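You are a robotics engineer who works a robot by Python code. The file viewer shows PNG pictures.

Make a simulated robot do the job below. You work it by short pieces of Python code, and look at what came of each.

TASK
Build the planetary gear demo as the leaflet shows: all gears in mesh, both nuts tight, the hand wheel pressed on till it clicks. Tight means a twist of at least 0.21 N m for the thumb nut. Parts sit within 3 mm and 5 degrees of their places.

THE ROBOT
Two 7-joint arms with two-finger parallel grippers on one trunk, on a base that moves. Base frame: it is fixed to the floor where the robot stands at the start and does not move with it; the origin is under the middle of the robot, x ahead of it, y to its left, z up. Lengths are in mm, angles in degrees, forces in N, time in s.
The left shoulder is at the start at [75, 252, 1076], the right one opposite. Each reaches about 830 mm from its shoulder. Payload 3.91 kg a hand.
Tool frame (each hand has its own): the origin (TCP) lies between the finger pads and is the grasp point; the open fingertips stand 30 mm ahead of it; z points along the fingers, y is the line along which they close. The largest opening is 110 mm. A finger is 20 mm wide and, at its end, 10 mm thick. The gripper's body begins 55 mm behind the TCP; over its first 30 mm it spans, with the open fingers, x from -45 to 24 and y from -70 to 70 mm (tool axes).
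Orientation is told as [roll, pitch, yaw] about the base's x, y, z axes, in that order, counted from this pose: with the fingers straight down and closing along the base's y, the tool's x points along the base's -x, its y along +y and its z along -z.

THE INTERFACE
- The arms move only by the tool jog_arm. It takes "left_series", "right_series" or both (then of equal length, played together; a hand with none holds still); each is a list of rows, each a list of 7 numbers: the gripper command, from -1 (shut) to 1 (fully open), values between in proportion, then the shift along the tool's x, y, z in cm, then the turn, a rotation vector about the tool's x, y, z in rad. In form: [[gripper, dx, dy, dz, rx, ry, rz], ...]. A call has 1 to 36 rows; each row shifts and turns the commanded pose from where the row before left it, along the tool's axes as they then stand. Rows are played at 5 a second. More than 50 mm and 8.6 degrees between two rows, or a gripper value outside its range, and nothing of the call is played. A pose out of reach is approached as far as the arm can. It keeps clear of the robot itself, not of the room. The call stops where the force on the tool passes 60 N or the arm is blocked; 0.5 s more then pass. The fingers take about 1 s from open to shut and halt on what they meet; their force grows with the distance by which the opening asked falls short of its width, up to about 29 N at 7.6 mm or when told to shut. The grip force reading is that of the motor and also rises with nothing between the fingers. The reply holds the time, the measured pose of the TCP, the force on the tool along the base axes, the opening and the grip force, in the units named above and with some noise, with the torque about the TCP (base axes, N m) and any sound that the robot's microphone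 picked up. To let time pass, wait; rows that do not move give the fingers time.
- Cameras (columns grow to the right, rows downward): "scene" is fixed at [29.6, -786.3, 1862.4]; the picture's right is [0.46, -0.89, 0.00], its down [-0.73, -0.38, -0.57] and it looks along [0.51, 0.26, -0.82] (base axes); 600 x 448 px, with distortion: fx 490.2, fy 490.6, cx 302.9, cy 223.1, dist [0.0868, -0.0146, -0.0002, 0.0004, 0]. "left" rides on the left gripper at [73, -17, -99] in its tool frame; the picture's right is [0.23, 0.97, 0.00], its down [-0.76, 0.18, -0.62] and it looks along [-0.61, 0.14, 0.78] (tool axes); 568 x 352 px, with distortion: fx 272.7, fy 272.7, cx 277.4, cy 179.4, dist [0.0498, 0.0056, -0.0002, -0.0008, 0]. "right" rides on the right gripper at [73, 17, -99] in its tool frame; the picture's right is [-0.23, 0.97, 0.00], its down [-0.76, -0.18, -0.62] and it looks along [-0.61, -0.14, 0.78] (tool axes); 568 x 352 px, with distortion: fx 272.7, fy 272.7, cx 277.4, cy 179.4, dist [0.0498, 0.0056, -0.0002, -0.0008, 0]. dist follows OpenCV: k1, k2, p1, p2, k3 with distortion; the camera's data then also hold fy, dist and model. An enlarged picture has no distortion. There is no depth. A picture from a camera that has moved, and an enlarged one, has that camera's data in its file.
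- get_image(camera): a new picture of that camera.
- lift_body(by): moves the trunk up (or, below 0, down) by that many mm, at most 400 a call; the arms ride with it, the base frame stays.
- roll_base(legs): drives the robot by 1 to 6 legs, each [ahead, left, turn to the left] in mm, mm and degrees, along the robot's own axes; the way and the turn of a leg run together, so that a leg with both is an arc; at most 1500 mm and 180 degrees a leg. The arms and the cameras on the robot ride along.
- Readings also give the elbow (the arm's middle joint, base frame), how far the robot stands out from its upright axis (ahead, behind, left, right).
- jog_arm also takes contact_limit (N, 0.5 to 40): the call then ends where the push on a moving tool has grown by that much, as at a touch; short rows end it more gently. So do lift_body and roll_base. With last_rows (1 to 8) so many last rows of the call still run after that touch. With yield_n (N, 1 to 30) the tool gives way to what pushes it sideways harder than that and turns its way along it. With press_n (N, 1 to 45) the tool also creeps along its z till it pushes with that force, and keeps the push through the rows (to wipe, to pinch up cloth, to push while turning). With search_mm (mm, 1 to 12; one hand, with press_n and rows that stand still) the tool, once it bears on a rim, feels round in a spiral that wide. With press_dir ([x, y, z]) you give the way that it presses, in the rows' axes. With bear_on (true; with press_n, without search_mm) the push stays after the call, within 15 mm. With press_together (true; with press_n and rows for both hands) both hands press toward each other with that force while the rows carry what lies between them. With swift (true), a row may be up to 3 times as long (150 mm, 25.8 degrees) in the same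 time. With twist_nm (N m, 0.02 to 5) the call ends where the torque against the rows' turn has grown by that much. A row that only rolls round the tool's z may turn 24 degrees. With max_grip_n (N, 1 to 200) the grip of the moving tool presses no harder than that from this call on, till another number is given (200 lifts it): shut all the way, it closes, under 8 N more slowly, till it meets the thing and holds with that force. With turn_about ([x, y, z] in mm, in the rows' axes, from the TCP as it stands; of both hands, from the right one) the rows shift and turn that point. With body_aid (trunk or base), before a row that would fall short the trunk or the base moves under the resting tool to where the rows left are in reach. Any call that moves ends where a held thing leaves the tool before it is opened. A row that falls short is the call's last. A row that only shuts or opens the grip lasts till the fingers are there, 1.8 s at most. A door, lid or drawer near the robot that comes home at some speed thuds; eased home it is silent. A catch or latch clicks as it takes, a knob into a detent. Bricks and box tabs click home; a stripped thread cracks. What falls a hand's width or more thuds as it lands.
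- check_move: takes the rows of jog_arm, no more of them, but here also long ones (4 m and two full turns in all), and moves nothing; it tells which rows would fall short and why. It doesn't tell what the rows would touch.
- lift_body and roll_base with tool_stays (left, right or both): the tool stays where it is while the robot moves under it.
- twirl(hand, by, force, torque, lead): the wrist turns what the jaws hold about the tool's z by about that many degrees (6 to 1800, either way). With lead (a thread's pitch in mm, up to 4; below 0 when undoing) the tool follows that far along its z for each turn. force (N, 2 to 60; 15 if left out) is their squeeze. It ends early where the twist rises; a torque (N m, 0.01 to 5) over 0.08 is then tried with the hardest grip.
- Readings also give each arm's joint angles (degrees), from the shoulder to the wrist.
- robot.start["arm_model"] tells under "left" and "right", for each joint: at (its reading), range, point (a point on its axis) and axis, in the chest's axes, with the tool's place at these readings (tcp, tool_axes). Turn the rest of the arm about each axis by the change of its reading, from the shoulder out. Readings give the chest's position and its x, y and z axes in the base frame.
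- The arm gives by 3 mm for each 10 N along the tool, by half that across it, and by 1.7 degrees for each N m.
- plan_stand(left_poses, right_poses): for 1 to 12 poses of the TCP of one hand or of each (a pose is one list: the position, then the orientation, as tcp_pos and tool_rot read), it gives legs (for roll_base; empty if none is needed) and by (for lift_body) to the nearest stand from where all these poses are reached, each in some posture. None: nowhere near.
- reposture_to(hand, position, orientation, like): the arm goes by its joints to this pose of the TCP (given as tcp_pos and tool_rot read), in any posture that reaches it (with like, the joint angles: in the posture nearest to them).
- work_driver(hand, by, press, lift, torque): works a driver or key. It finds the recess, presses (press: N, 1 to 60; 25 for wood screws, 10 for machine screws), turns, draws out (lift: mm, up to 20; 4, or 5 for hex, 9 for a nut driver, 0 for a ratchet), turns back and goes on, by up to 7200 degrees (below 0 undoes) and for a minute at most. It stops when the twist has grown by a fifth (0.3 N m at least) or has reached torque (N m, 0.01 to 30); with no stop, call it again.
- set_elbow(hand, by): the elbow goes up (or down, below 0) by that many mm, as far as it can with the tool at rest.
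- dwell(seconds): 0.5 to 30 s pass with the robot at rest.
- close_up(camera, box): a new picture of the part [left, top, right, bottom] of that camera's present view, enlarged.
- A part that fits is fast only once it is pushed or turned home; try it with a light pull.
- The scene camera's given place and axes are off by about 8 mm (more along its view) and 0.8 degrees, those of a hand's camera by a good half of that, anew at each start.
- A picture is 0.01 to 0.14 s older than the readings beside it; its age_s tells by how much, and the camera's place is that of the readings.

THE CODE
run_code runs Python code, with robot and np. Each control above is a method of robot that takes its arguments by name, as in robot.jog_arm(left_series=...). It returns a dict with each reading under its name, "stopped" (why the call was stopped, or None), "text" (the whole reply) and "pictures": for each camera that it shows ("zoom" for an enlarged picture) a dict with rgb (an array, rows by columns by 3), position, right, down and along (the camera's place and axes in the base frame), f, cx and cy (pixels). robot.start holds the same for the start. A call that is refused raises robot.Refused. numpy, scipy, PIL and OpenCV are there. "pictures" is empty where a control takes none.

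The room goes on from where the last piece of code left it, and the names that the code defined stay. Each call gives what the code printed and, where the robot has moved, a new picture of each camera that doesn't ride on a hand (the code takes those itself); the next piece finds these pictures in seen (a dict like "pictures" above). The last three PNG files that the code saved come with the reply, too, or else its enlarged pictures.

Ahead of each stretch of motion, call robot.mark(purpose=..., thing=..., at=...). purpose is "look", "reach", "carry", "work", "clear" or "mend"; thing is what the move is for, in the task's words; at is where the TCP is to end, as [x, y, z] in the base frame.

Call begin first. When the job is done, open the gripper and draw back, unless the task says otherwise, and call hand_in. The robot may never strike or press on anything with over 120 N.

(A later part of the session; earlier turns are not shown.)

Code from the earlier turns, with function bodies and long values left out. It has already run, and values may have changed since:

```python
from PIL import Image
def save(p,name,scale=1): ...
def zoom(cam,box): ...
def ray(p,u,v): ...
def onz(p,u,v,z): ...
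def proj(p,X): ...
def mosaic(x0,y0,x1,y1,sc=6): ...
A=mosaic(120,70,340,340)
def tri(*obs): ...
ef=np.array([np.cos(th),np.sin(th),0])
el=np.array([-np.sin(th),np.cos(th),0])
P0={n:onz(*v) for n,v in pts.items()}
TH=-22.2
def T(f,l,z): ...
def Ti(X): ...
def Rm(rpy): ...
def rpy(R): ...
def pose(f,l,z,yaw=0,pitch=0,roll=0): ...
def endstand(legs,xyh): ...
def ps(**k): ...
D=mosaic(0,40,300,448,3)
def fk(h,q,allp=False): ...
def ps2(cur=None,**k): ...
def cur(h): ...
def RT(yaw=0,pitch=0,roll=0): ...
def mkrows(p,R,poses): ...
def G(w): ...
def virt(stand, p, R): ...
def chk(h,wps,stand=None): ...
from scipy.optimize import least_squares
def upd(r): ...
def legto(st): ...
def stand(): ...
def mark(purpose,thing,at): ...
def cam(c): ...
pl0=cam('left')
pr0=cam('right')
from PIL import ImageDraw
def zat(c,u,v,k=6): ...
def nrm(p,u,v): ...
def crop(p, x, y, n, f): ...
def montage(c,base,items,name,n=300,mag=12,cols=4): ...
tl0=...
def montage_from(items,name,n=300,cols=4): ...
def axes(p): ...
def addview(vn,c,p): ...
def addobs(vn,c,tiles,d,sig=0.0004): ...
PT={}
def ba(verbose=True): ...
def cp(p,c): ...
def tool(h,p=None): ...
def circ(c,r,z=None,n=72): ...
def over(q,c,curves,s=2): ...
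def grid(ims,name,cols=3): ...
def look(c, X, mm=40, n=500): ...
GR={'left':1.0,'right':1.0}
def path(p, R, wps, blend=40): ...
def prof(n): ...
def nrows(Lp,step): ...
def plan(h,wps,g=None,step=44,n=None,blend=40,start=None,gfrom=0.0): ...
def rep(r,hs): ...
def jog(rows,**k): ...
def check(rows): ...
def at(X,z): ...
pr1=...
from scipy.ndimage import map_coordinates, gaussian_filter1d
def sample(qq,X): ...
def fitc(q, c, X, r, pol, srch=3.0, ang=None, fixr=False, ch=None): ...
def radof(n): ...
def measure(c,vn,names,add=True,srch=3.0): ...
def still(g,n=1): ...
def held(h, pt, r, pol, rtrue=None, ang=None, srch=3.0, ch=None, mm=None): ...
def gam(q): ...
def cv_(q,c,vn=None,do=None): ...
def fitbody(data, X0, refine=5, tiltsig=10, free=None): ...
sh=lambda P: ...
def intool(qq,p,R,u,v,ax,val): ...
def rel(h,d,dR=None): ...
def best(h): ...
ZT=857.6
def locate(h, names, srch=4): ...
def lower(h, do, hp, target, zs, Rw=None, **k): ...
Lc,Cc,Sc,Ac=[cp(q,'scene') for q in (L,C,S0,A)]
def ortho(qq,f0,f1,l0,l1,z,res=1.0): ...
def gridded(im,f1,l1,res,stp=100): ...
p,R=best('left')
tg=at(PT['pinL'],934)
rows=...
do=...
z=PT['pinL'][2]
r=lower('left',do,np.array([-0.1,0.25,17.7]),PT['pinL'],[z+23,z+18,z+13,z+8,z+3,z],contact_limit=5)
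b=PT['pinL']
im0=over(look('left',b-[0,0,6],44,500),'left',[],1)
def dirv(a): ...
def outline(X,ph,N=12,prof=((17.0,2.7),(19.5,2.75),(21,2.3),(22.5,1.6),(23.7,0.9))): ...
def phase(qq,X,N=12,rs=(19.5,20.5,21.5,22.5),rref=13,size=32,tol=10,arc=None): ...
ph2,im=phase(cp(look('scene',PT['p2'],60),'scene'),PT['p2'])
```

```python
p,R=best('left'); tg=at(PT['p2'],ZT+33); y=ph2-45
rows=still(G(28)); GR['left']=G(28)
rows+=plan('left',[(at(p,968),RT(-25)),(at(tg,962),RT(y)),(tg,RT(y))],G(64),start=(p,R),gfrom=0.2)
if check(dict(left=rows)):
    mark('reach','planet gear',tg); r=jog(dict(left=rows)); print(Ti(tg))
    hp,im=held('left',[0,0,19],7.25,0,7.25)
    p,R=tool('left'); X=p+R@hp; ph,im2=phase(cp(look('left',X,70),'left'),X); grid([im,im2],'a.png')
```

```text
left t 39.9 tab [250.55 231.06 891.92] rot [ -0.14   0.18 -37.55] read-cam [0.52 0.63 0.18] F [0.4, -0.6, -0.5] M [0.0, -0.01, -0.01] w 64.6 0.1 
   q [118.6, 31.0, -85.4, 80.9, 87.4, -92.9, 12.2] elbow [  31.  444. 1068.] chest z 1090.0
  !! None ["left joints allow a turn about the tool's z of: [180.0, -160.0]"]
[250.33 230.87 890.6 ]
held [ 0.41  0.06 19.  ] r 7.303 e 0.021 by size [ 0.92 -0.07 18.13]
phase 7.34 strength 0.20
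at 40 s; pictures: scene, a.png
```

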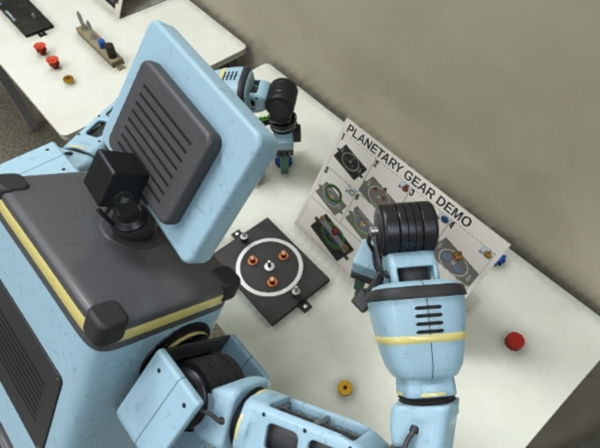

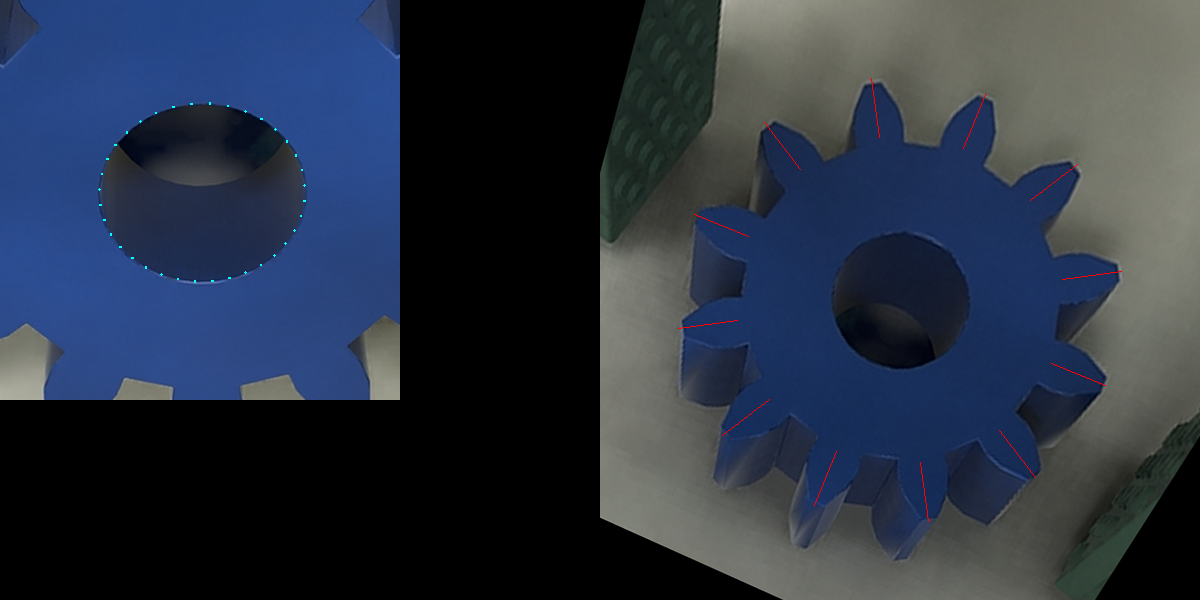

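```python
def gearfit(qq,X,ph,N=12,rr=(16.6,23.7),w=0.9):
    # root and tip edges of the top face: centre and the two radii
    X=np.array(X,float);rr=list(rr)
    for it in range(2):
        E=[];K=[]
        for j,off in enumerate((180/N,0)):
            for a in ph+off+np.arange(N)*360/N:
                u=dirv(a)[0];v=dirv(a+90)[0];t=np.arange(-w,w,0.02)
                s=sum(sample(qq,X+u*(rr[j]+t)[:,None]+v*o) for o in (-0.4,-0.2,0,0.2,0.4))/5
                g=np.linalg.norm(gaussian_filter1d(s,4,axis=0,order=1),axis=1)
                if g.max()>0.25: E.append(X+u*(rr[j]+t[g.argmax()]));K.append(j)
        E=np.array(E);K=np.array(K)
        s=least_squares(lambda x:np.linalg.norm(E[:,:2]-x[:2],axis=1)-x[2+K],[X[0],X[1]]+rr,loss='cauchy',f_scale=0.06);X[:2]=s.x[:2];rr=list(s.x[2:])
    print('gear',Ti(X),'root %.3f tip %.3f e %.3f n %d'%(rr[0],rr[1],np.median(np.abs(s.fun)),len(K))); return X,rr
gearfit(cp(look('left',X,70),'left'),X,ph)
gearfit(cv_(tl0['p2'],'left','l0'),PT['p2'],ph); gearfit(cp(A,'scene'),PT['p2'],ph)
r=jog(dict(left=[[G(54),0.03,0,0.08,0,0,0]]+still(-1)),max_grip_n=9)
p,R=best('left'); tg=at(PT['pinL'],932); PA=-0.73
rows=plan('left',[(at(p,966),RT(y)),(at(tg,968),RT(-30+PA)),(tg,RT(-30+PA))],start=(p,R),blend=40)
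if 44<r['left_width']<48 and check(dict(left=rows)):
    mark('carry','planet gear',tg); r=jog(dict(left=rows)); print(Ti(tg)); save(cam('left'),'a.png',2)
    hp,im=held('left',[0,0.2,18.5],7.3,0,7.3,srch=1.4,mm=30)
    p,R=tool('left'); X=p+R@hp; qq=cp(look('left',X,70),'left'); ph,im2=phase(qq,X); gearfit(qq,X,ph)
    do,ims=locate('left',['studL','pinR']); grid([im,im2.resize((400,400))]+ims,'b.png',4)
```

```text
gear [249.62 231.54 873.79] root 16.830 tip 23.428 e 0.021 n 24
gear [250.43 230.81 871.42] root 17.055 tip 23.731 e 0.045 n 22
gear [250.27 230.85 871.42] root 17.075 tip 23.779 e 0.044 n 24
left t 41.4 tab [251.32 231.87 890.21] rot [ -0.14   0.12 -37.6 ] read-cam [-0.8  -0.62  3.09] F [-0.7, 0.8, -0.3] M [0.01, 0.04, -0.02] w 45.9 7.0 
   q [118.5, 31.2, -85.3, 81.0, 87.3, -92.9, 12.2] elbow [  27.  447. 1070.] chest z 1090.0
  !! None ["left joints allow a turn about the tool's z of: [180.0, -160.0]"]
left t 44.2 tab [-10.29  35.38 928.29] rot [  0.17  -0.11 -30.84] read-cam [-0.64  0.95  1.01] F [-0.8, -0.6, -0.7] M [-0.04, 0.01, -0.02] w 45.9 6.8 
   q [125.9, 11.2, -85.5, 120.2, 96.2, -92.6, 78.3] elbow [  62.  335. 1104.] chest z 1086.7
  !! None ["left joints allow a turn about the tool's z of: [250.0, -90.0]"]
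[ -8.63  35.97 932.  ]
held [-0.46  0.12 18.5 ] r 7.319 e 0.044 by size [-0.28  0.07 18.19]
phase 13.39 strength 0.04
gear [-10.01  35.35 910.1 ] root 16.964 tip 23.623 e 0.044 n 24
   studL [0.15 1.46 0.  ] r 2.98 e 0.020
   pinR [-0.13  0.37  0.  ] r 2.81 e 0.019
  offset [-0.22  1.27  1.09] prior [-0.32  0.48  0.5 ] res [np.float64(0.03), np.float64(0.02)]
at 44 s; pictures: scene, a.png, b.png
```

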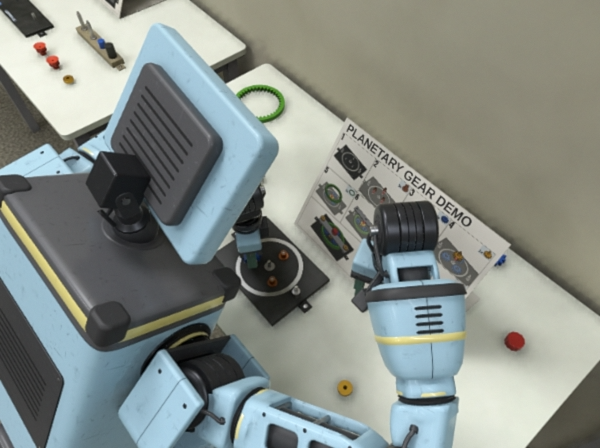

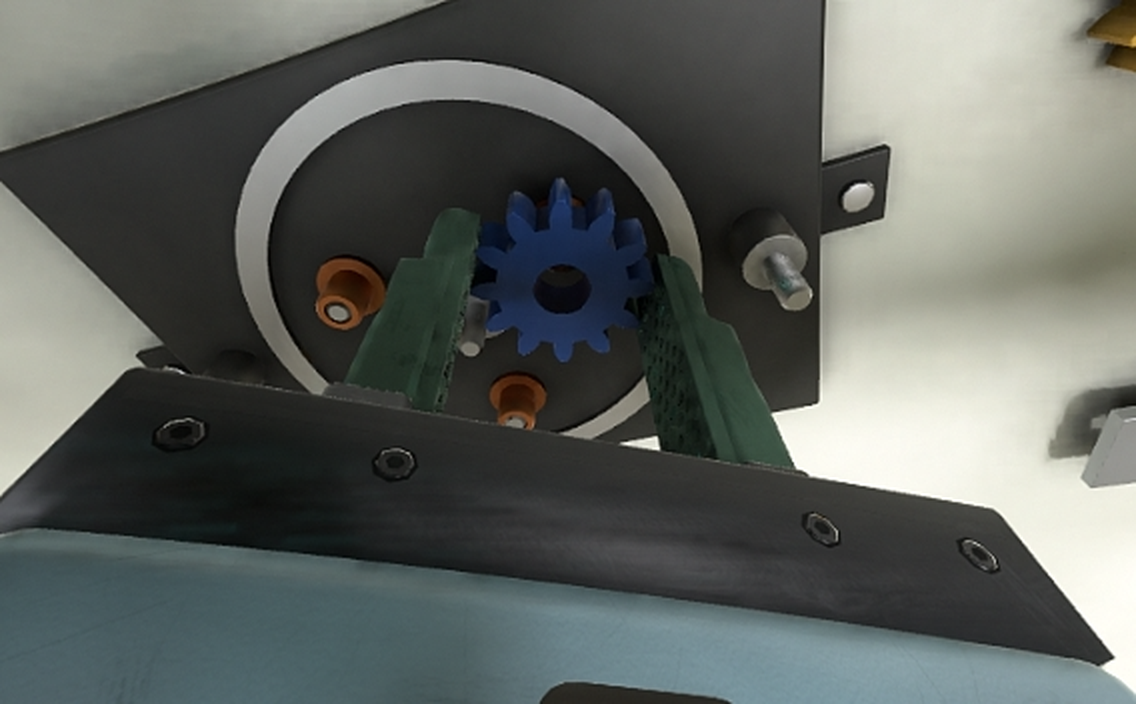

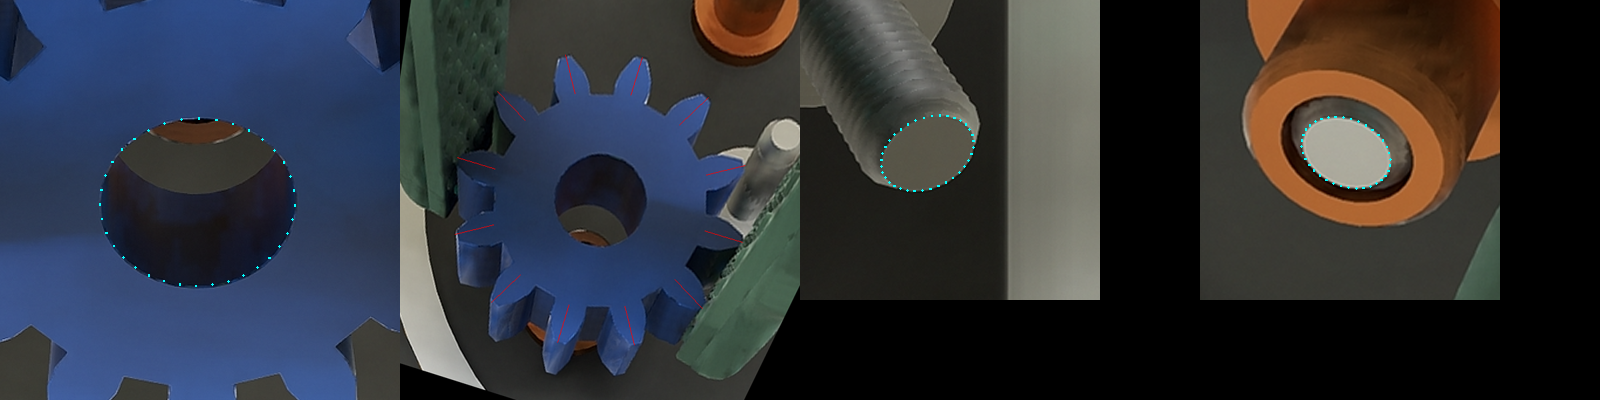

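```python
def heldgear(h,guess,ph=None,show=True):
    p,R=tool(h); X=p+R@np.array(guess,float); qq=cp(look(h,X,72),h)
    if ph is None: ph=rpy(R)[2]-TH+15
    for it in range(2):
        X,rr=gearfit(qq,X,ph); X=qq['position']+(X-qq['position'])*(23.77+17.06)/sum(rr)
    return R.T@(X-p)
hp=heldgear('left',hp);print(hp)
ZG=886.7
r=lower('left',do,hp,PT['pinL'],[ZG+19,ZG+15,ZG+10,ZG+5,ZG],contact_limit=5)
print(heldgear('left',hp))
b=at(PT['pinL'],ZG);cv=[circ(b,23.77),circ(b,23.77,ZG-14)]
grid([over(look(c,b-[0,0,6],70,500),c,cv,1) for c in ['left','right','scene']],'a.png')
```

```text
gear [-10.    35.33 910.1 ] root 16.967 tip 23.579 e 0.036 n 24
gear [ -9.51  35.19 909.27] root 17.085 tip 23.749 e 0.039 n 24
[-0.72  0.18 19.02]
offset of part [-1.57  0.32 22.64]
left t 45.6 tab [ -8.1   35.56 905.16] rot [  0.12  -0.18 -30.96] read-cam [-0.34  0.51  1.44] F [0.0, 0.3, 0.1] M [0.01, -0.01, 0.01] w 45.9 7.7 
   q [123.6, 11.3, -88.0, 120.3, 92.8, -91.2, 78.1] elbow [  62.  333. 1091.] chest z 1086.7
  !! None ["left joints allow a turn about the tool's z of: [250.0, -90.0]"]
gear [ -7.33  35.34 886.15] root 17.076 tip 23.808 e 0.030 n 24
gear [ -7.42  35.36 886.3 ] root 17.056 tip 23.771 e 0.031 n 24
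[-0.64  0.14 18.87]
at 46 s; pictures: scene, a.png
```

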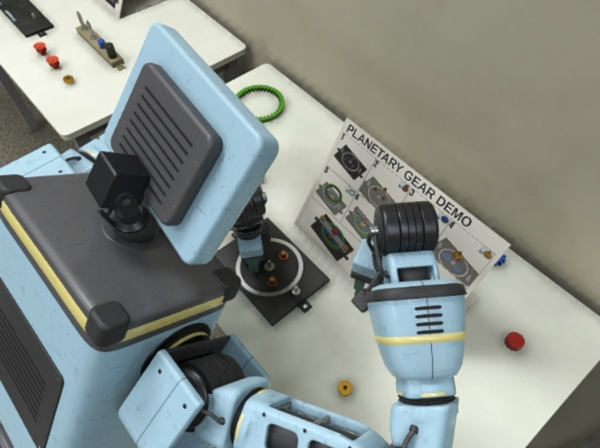

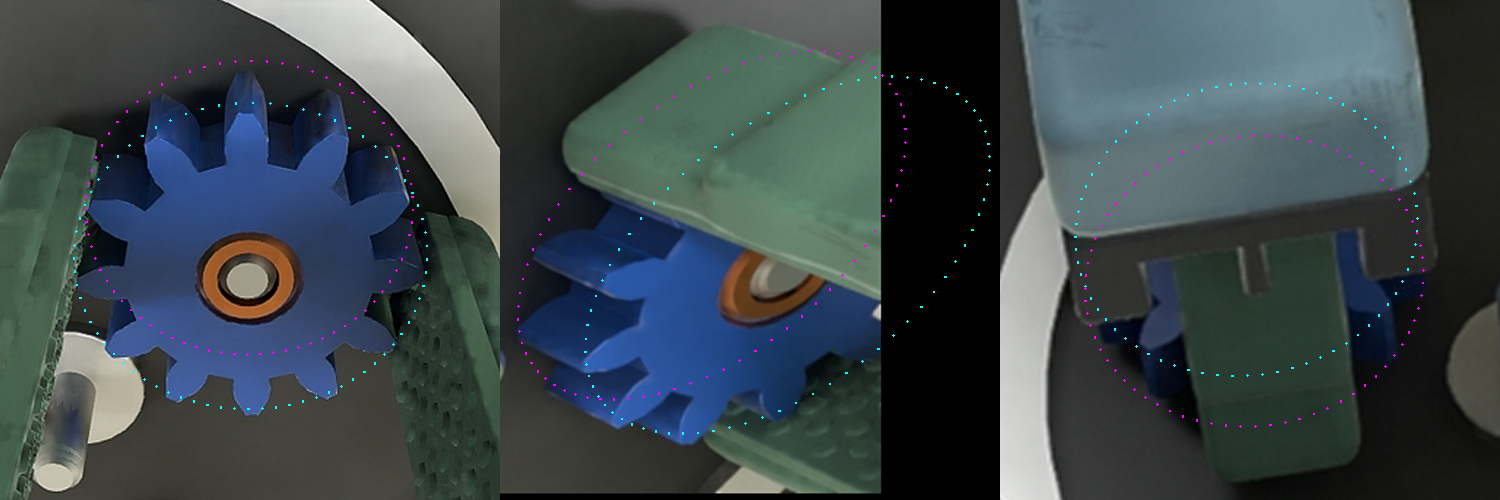

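```python
for u,v in [(247,207),(303,258)]: print('skirting foot',Ti(onz(Ac,u,v,0)))
for u,v in [(955,882),(966,890)]: print('right',Ti(onz(Cc,u,v,0)))
for z in [1095,1100,1105,1110]: print(z,Ti(onz(Lc,371,79,z)),Ti(onz(Lc,1337,839,z)))
im=Image.fromarray(ortho(Lc,385,465,-365,-285,871.4,80/600)); 
b=PT['p3']=T(424,-323,871.4); dr=ImageDraw.Draw(im)
for q in circ(b,23.77): t=Ti(q); x,y=(-285-t[1])*7.5,(465-t[0])*7.5; dr.ellipse([x-1,y-1,x+1,y+1],fill='red')
grid([im,Image.fromarray(A['rgb'][0:400,150:750]).point(lambda v:255*(v/255)**0.6)],'a.png')
zz=zoom('right',[0,130,140,320]); save(zz,'b.png',2)
pn=cam('left');p,R=tool('left');qq=cp(pn,'left')
for u,v in [(134,368),(997,510),(1113,658)]: print(intool(qq,p,R,u/2,v/2,0,24),intool(qq,p,R,u/2,v/2,2,-55))
save(mosaic(190,150,500,448,3),'c.png')
```

```text
skirting foot [ 502.46 1620.05    0.  ]
skirting foot [ 503.94 1527.48   -0.  ]
right [ 510.07 -710.98    0.  ]
right [ 511.74 -721.22    0.  ]
1095 [ 308.88   71.93 1095.  ] [ 296.45 -363.5  1095.  ]
1100 [ 304.8    68.33 1100.  ] [ 292.45 -364.24 1100.  ]
1105 [ 300.72   64.73 1105.  ] [ 288.44 -364.97 1105.  ]
1110 [ 296.64   61.12 1110.  ] [ 284.44 -365.71 1110.  ]
[ 24.   -52.82 -56.37] [ 22.59 -53.85 -55.  ]
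[ 24.    51.95 -56.37] [ 22.59  54.09 -55.  ]
[ 24.    51.63 -74.22] [ -8.55 100.83 -55.  ]
at 46 s; pictures: a.png, b.png, c.png
```

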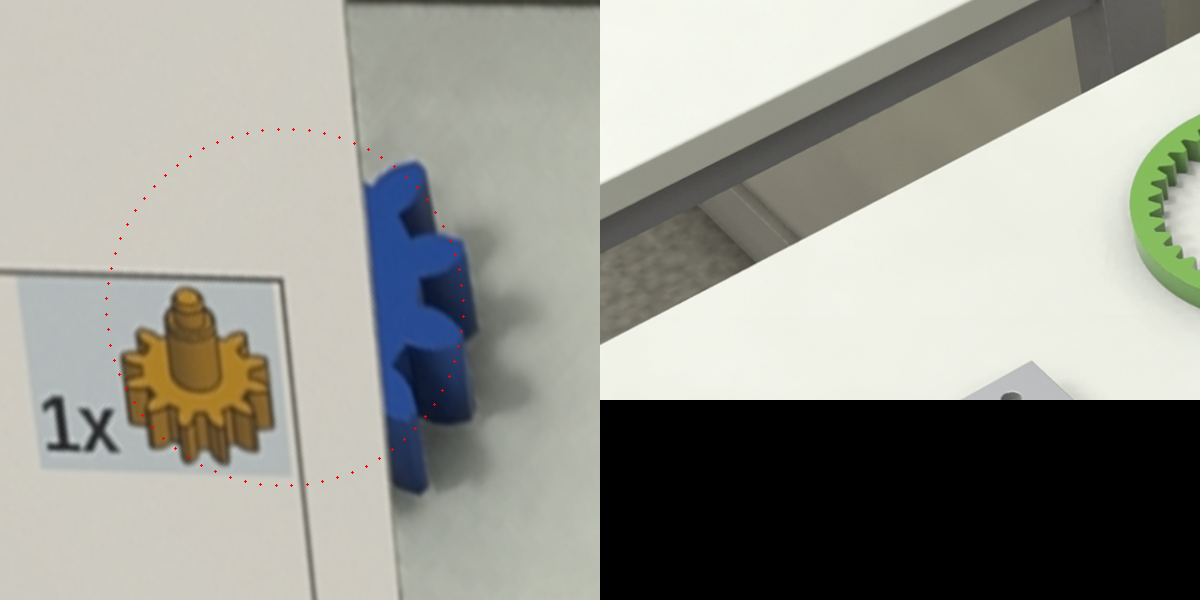

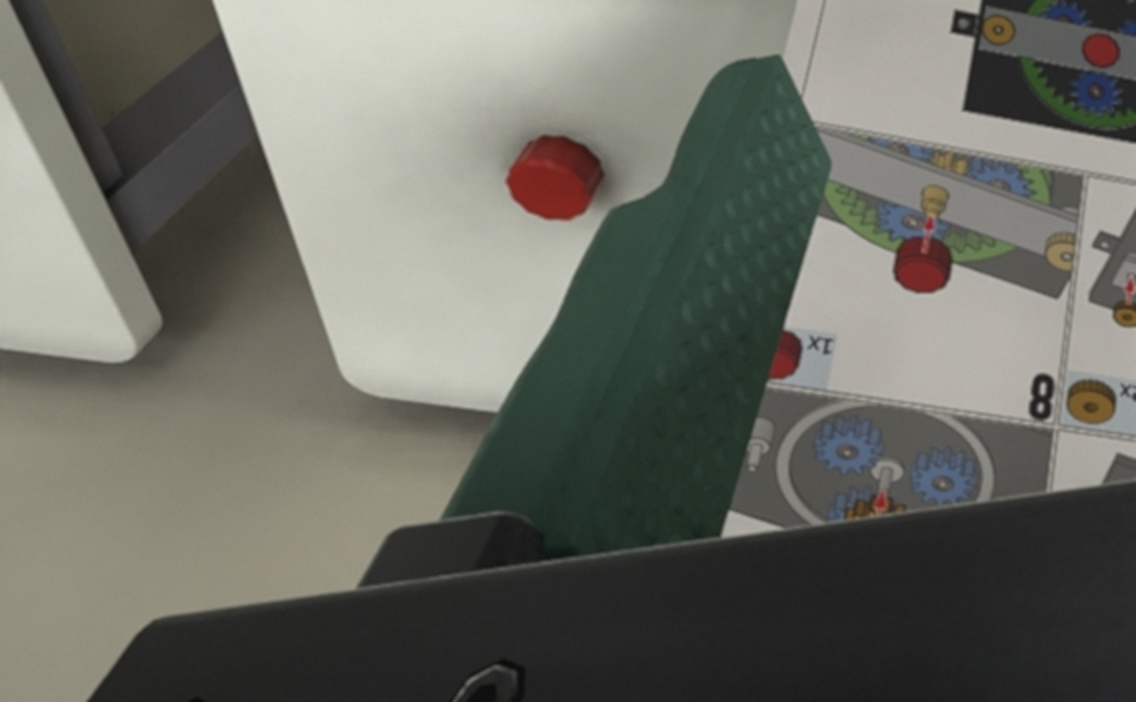

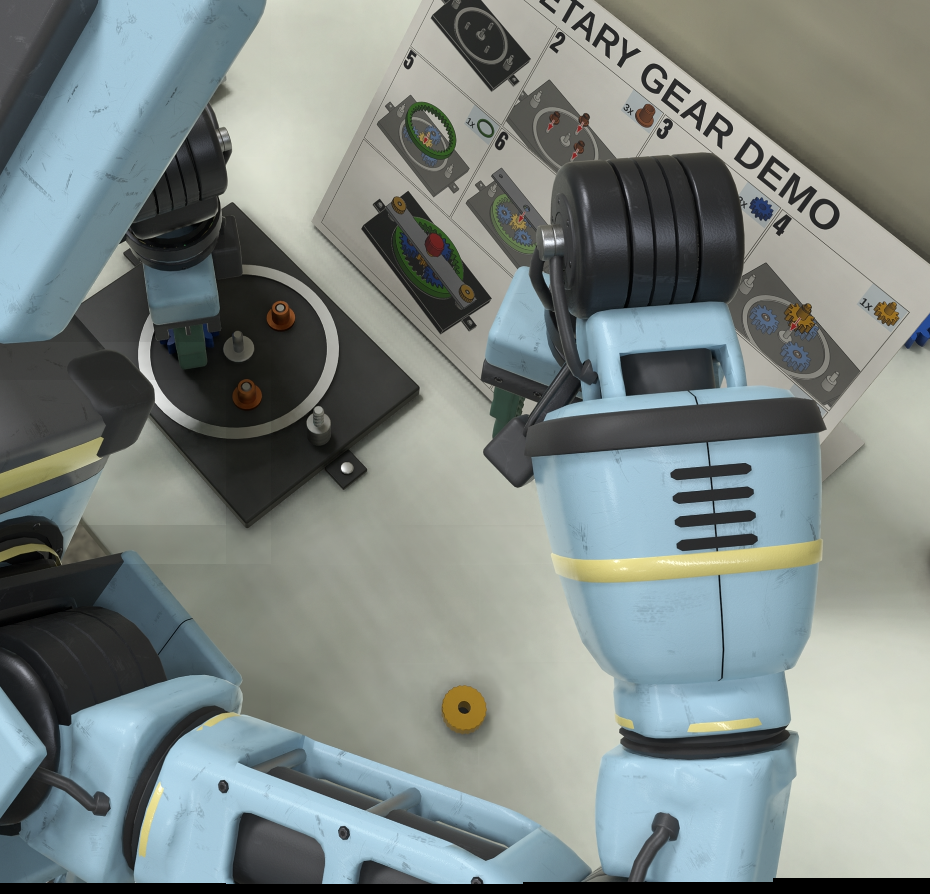

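```python
zc=cp(zz,'right'); print([Ti(onz(zc,u/2,v/2,0)) for u,v in [(105,132),(222,38)]],[Ti(onz(zc,u/2,v/2,ZT)) for u,v in [(400,398),(495,411),(215,0)]])
stB=(-308,-230,24)
print(chk('right',[(T(345,-450,1150),RT(0)),(T(410,-430,1000),RT(-70,10)),(T(424,-322,940),RT(-100,20)),(T(424,-322,892),RT(-100,20)),(T(424,-322,930),RT(-100,20)),(T(400,-470,960),RT(-100,20)),(T(150,-470,980),RT(-100,20))],stB))
print(chk('right',[(T(345,-450,1150),RT(0)),(T(400,-470,960),RT(-100,20)),(T(250,-470,1060),RT(-100,20)),(T(150,-380,1060),RT(-100,20)),(T(90,-200,1000),RT(-100,20))],stB))
p,R=best('left'); tgv,Rv=virt(stB,at(PT['p1'],985),RT(20))
rows=still(G(55)); g0=GR['left']; GR['left']=G(55)
rows+=plan('left',[(at(p,975),R),(tgv,Rv)],G(64),start=(p,R),gfrom=0.3)
q,Q=best('right'); rr=plan('right',[(q,RT(-35))],G(62),n=len(rows),start=(q,Q))
print(len(rows),Ti(tgv),np.degrees(np.abs(np.array(rr)[:,6]).max()))
if check(dict(left=rows,right=rr)):
    mark('reach','planet gear',tgv); r=jog(dict(left=rows,right=rr)); pr2=cam('right'); save(pr2,'a.png',2)
    grid([gridded(ortho(cp(pr2,'right'),-250,520,-750,200,ZT+7,1.5),520,200,1.5)],'b.png'); pl6=cam('left'); save(pl6,'c.png',2)
```

```text
[array([ 1114.76, -1515.56,     0.  ]), array([  908.22, -1299.08,     0.  ])] [array([ 473.41, -578.22,  857.6 ]), array([ 474.77, -528.35,  857.6 ]), array([ 225.42, -601.61,  857.6 ])]
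every row is in reach
every row is in reach
14 [ 43.67 407.84 985.  ] 4.990518363907465
left t 48.9 tab [ 41.83 409.05 984.16] rot [ 0.12 -0.02 -3.45] read-cam [-0.59  0.08  1.54] F [0.0, 0.2, 0.4] M [0.04, 0.01, 0.0] w 64.3 0.0 
   q [123.6, 76.9, -73.0, 126.0, 101.9, -105.2, 47.3] elbow [-166.  618. 1089.] chest z 1085.7
right t 48.9 tab [  31.35 -291.55 1139.94] rot [ -0.03   0.13 -34.96] read-cam [-1.16  0.39 -1.14] F [0.0, -0.5, 0.6] M [0.02, 0.01, 0.03] w 62.2 0.1 
   q [165.8, 65.9, -95.3, 113.3, -57.6, 114.4, -91.4] elbow [-149. -495. 1190.] chest z 1085.7
  !! None ["left joints allow a turn about the tool's z of: [220.0, -120.0]", "right joints allow a turn about the tool's z of: [260.0, -80.0]"]
at 49 s; pictures: scene, a.png, b.png, c.png
```

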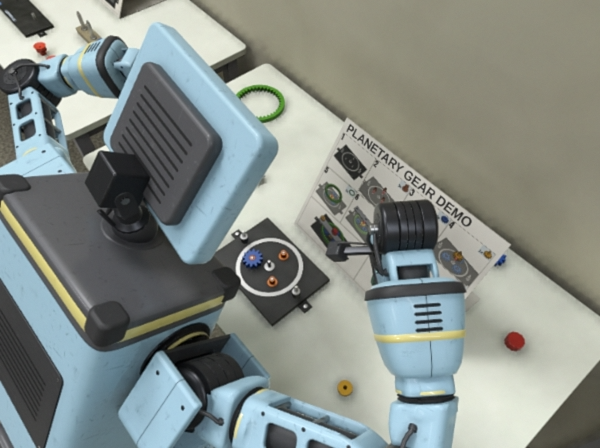

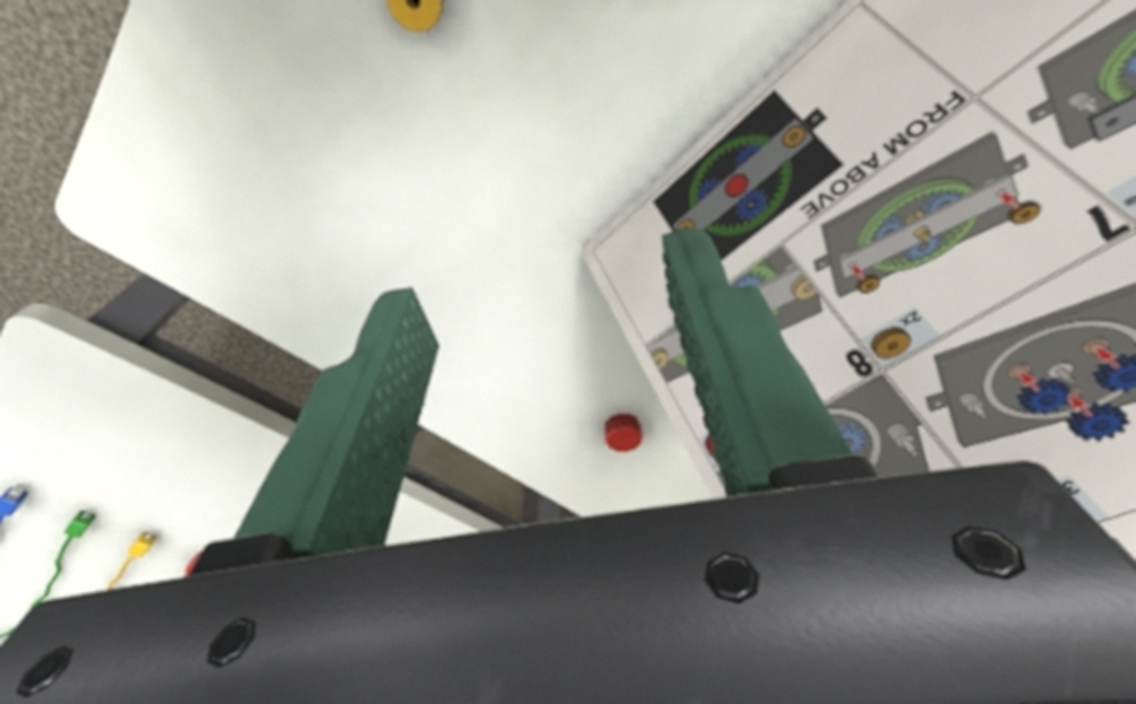

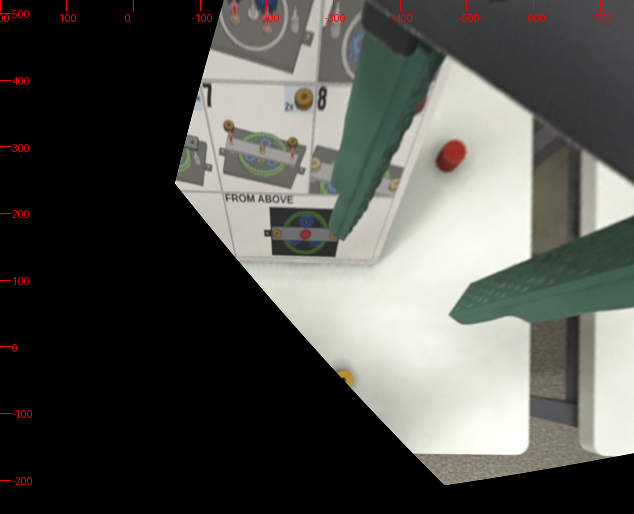

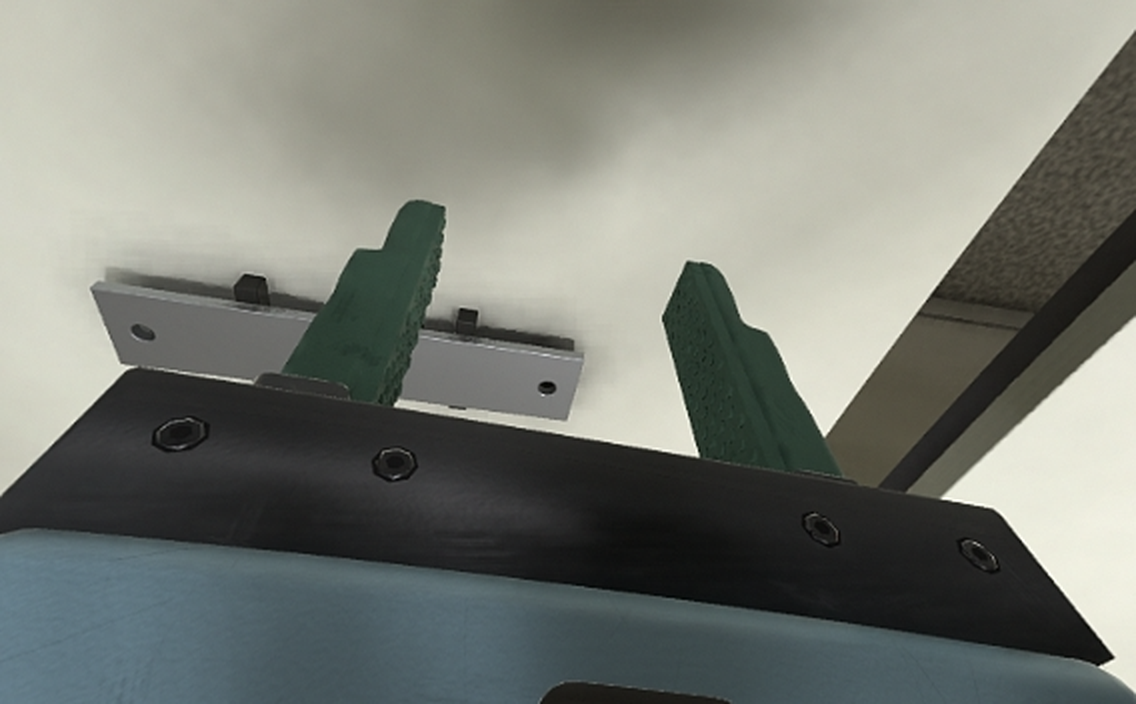

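```python
q=cp(pl6,'left'); print('skirt',[Ti(onz(q,u/2,v/2,0)) for u,v in [(935,298),(1030,312)]], 'leg',Ti(onz(cp(D,'scene'),527,792,0)))
ims=measure('left','l6',['brR','brL'])
phL,im=phase(cp(look('scene',at(PT['pinL'],ZG),60),'scene'),at(PT['pinL'],ZG))
mark('reach','planet gear',at(PT['p1'],985))
r=upd(robot.roll_base(legs=[legto(stB)])); rep(r,['left','right']); print(stand())
pl7=cam('left');pr3=cam('right');save(pl7,'a.png',2);save(pr3,'b.png',2); grid(ims+[im],'c.png')
```

```text
skirt [array([ 501.35, 1377.96,    0.  ]), array([ 502.54, 1608.15,    0.  ])] leg [-106.91  536.8     0.  ]
left brR [152.94 234.39 875.61] d [-1.74  1.91  0.  ] r 4.81 e 0.046
left brL [155.56 423.14 875.61] d [-1.67  0.5   0.  ] r 4.80 e 0.044
phase 14.04 strength 0.22
left t 52.2 tab [-99.68 256.09 984.77] rot [ 0.22  0.   20.17] read-cam [-0.07  0.93  1.53] F [-0.4, -0.1, -1.1] M [0.02, 0.04, 0.0] w 64.3 0.0 
   q [123.6, 76.9, -73.0, 126.1, 101.8, -105.2, 47.4] elbow [-376.  364. 1086.] chest z 1086.5
right t 52.2 tab [ 170.23 -387.9  1139.43] rot [ -0.09   0.16 -11.2 ] read-cam [ 1.25 -0.03 -0.33] F [-0.3, -0.4, -0.2] M [0.0, -0.01, 0.02] w 62.2 0.0 
   q [165.7, 65.9, -95.3, 113.2, -57.6, 114.4, -91.5] elbow [  85. -647. 1190.] chest z 1086.5
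[-309.6  -231.98   23.8 ]
at 52 s; pictures: scene, a.png, b.png, c.png
```

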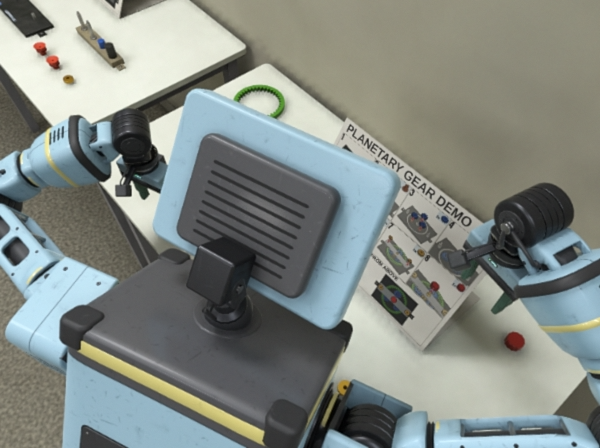

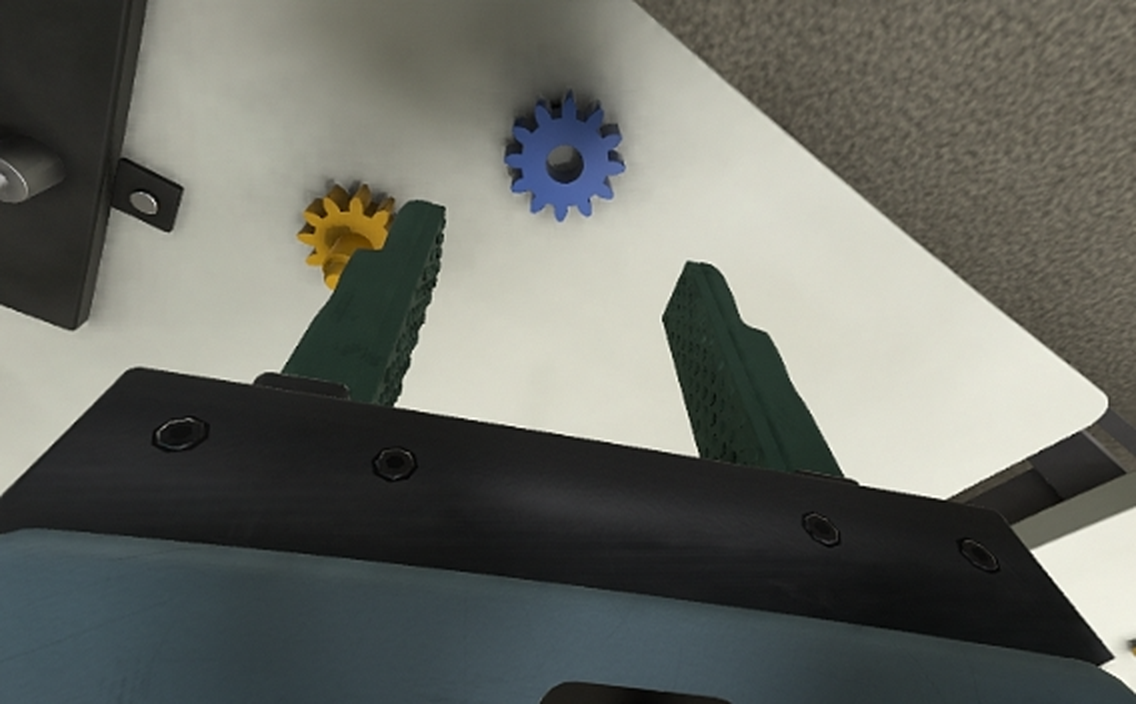

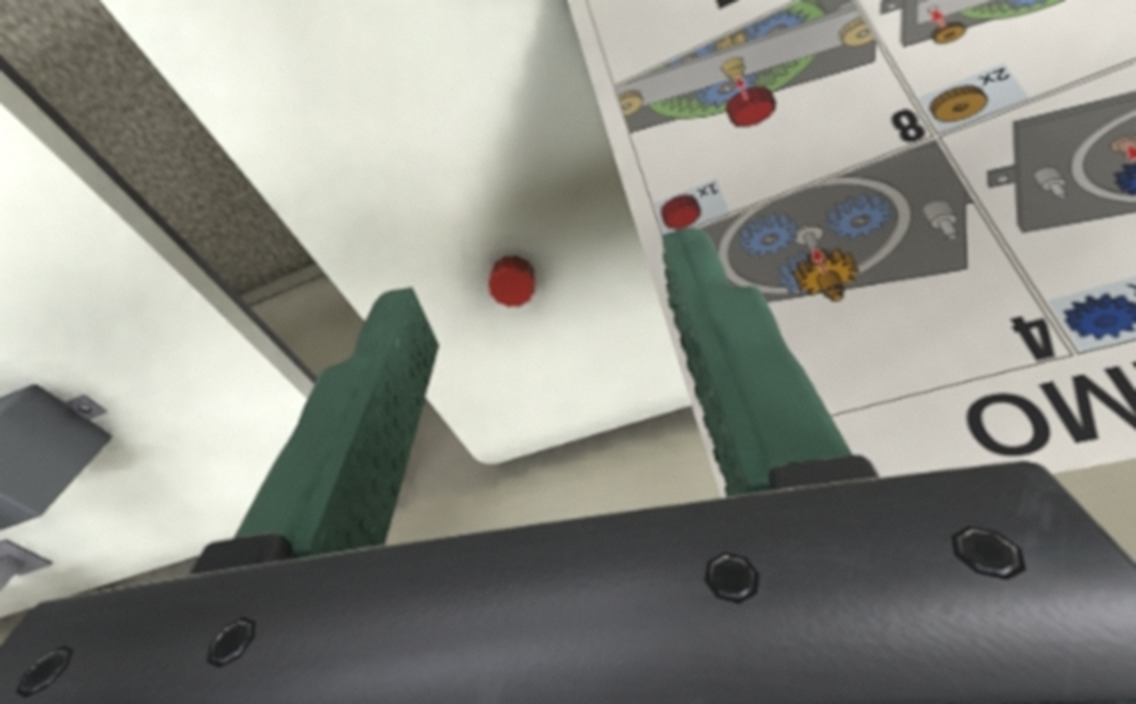

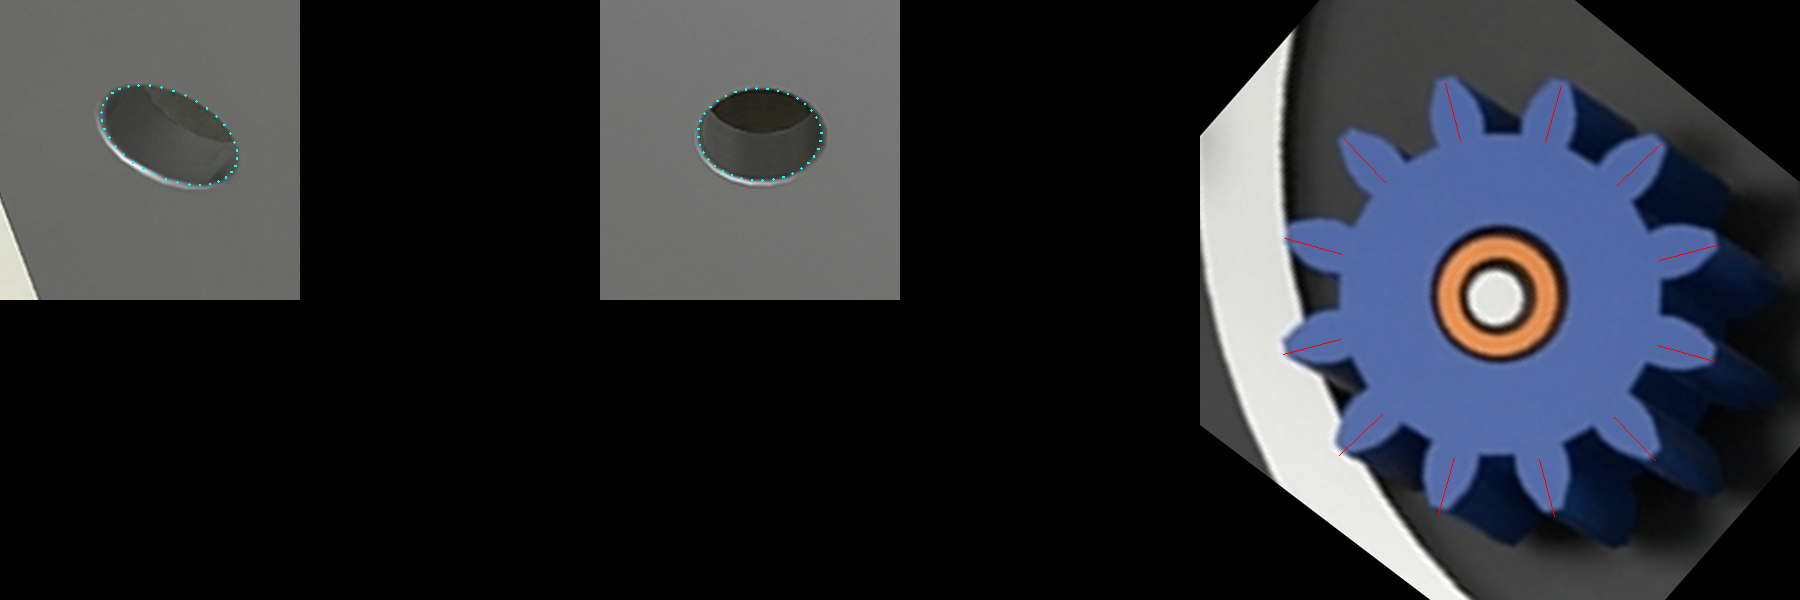

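```python
q=cp(pr3,'right'); print('skirt',[Ti(onz(q,u/2,v/2,0)) for u,v in [(240,293),(310,262)]])
wz=look('right',P0['wheel'],60,500)
qq=cp(look('left',PT['p1'],70),'left'); X,rr,e=fitc(look('left',PT['p1'],30),'left',PT['p1'],7.35,0); ph1,im=phase(qq,X); X,rr=gearfit(qq,X,ph1)
y=ph1+15; y=y-30*round((y-20)/30); print(y)
tg=at(X+(best('left')[0]-tool('left')[0]),ZT+32.5)
rrw=plan('right',[(T(250,-455,1160),RT(0)),(T(345,-455,1160),RT(8))],start=best('right'),step=40)
rl=plan('left',[(at(tg,935),RT(y)),(tg,RT(y))],start=best('left'),n=len(rrw))
if check(dict(left=rl,right=rrw)):
    mark('reach','planet gear',tg); r=jog(dict(left=rl,right=rrw)); hp=heldgear('left',held('left',[0,0,19],7.35,0,7.35)[0],ph1); print(hp)
    pr4=cam('right');save(pr4,'a.png',2); grid([im,gridded(ortho(cp(pr4,'right'),200,520,-650,200,ZT+7,1),520,200,1)],'b.png')
```

```text
skirt [array([  461.8 , -1414.56,     0.  ]), array([  462.07, -1191.59,     0.  ])]
phase -1.05 strength 0.11
gear [-99.64 259.18 871.42] root 16.955 tip 23.730 e 0.043 n 24
13.945783081267583
right hand would fall short: row 3, 4 (row 3: joint 1, 6 at its end (1 is at the shoulder); short by 34.0 mm and 4.0 degrees; another posture of the arm reaches the last pose; with body_aid the robot looks for a place from which the rows are in reach)
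at 52 s; pictures: scene, 482_zoom.png, 484_zoom.png, 486_zoom.png
```

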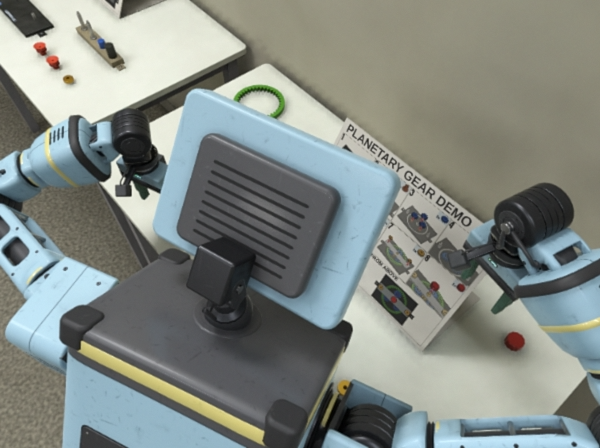

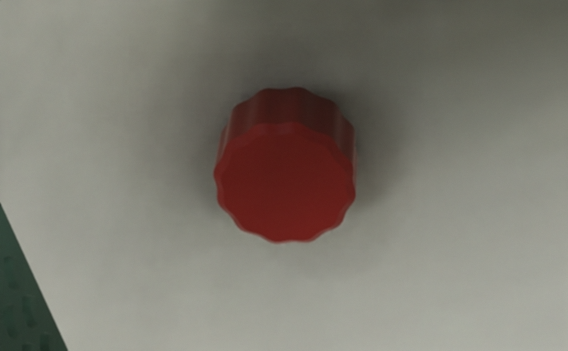

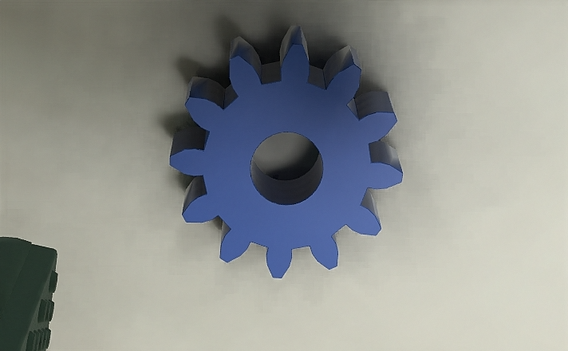

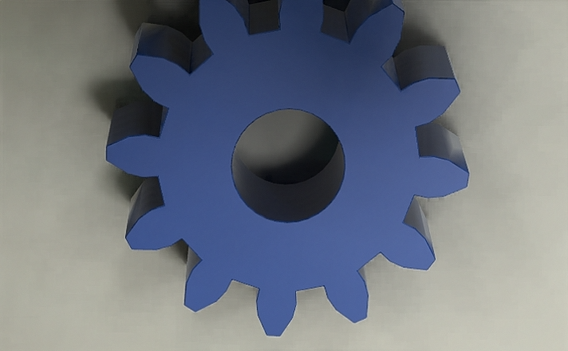

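```python
rrw=plan('right',[(T(245,-450,1125),RT(0,-4)),(T(355,-460,1115),RT(8,0))],start=best('right'),step=40)
rl=plan('left',[(at(tg,935),RT(y)),(tg,RT(y))],start=best('left'),n=len(rrw))
if check(dict(left=rl,right=rrw)):
    mark('reach','planet gear',tg); r=jog(dict(left=rl,right=rrw)); hp=heldgear('left',held('left',[0,0,19],7.35,0,7.35)[0],ph1); print(hp)
    pr4=cam('right');save(pr4,'a.png',2); grid([im,gridded(ortho(cp(pr4,'right'),200,520,-650,200,ZT+7,1),520,200,1)],'b.png')
```

```text
left t 54.3 tab [-99.89 259.27 890.48] rot [ 0.32  0.09 14.28] read-cam [0.82 0.51 1.42] F [-0.2, 0.8, 0.6] M [0.01, 0.0, -0.02] w 64.3 0.1 
   q [111.9, 79.5, -78.9, 128.6, 89.6, -92.6, 39.5] elbow [-392.  363. 1066.] chest z 1086.8
right t 54.3 tab [ 354.25 -460.6  1115.04] rot [ 0.21 -0.23  8.19] read-cam [-0.36  0.81  0.96] F [0.3, -0.5, -0.4] M [0.01, 0.03, -0.01] w 62.2 0.2 
   q [155.4, 60.0, -100.2, 74.6, -78.6, 112.9, -149.1] elbow [ 117. -616. 1179.] chest z 1086.8
  !! None ["left joints allow a turn about the tool's z of: [210.0, -130.0]", "right joints allow a turn about the tool's z of: [320.0, -20.0]"]
held [-0.73 -0.3  19.  ] r 7.432 e 0.048 by size [ 0.05 -0.5  17.67]
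gear [-99.98 258.75 872.81] root 16.869 tip 23.514 e 0.035 n 24
gear [-99.29 259.14 871.49] root 17.059 tip 23.776 e 0.037 n 24
[-0.58 -0.38 18.97]
at 54 s; pictures: scene, a.png, b.png
```

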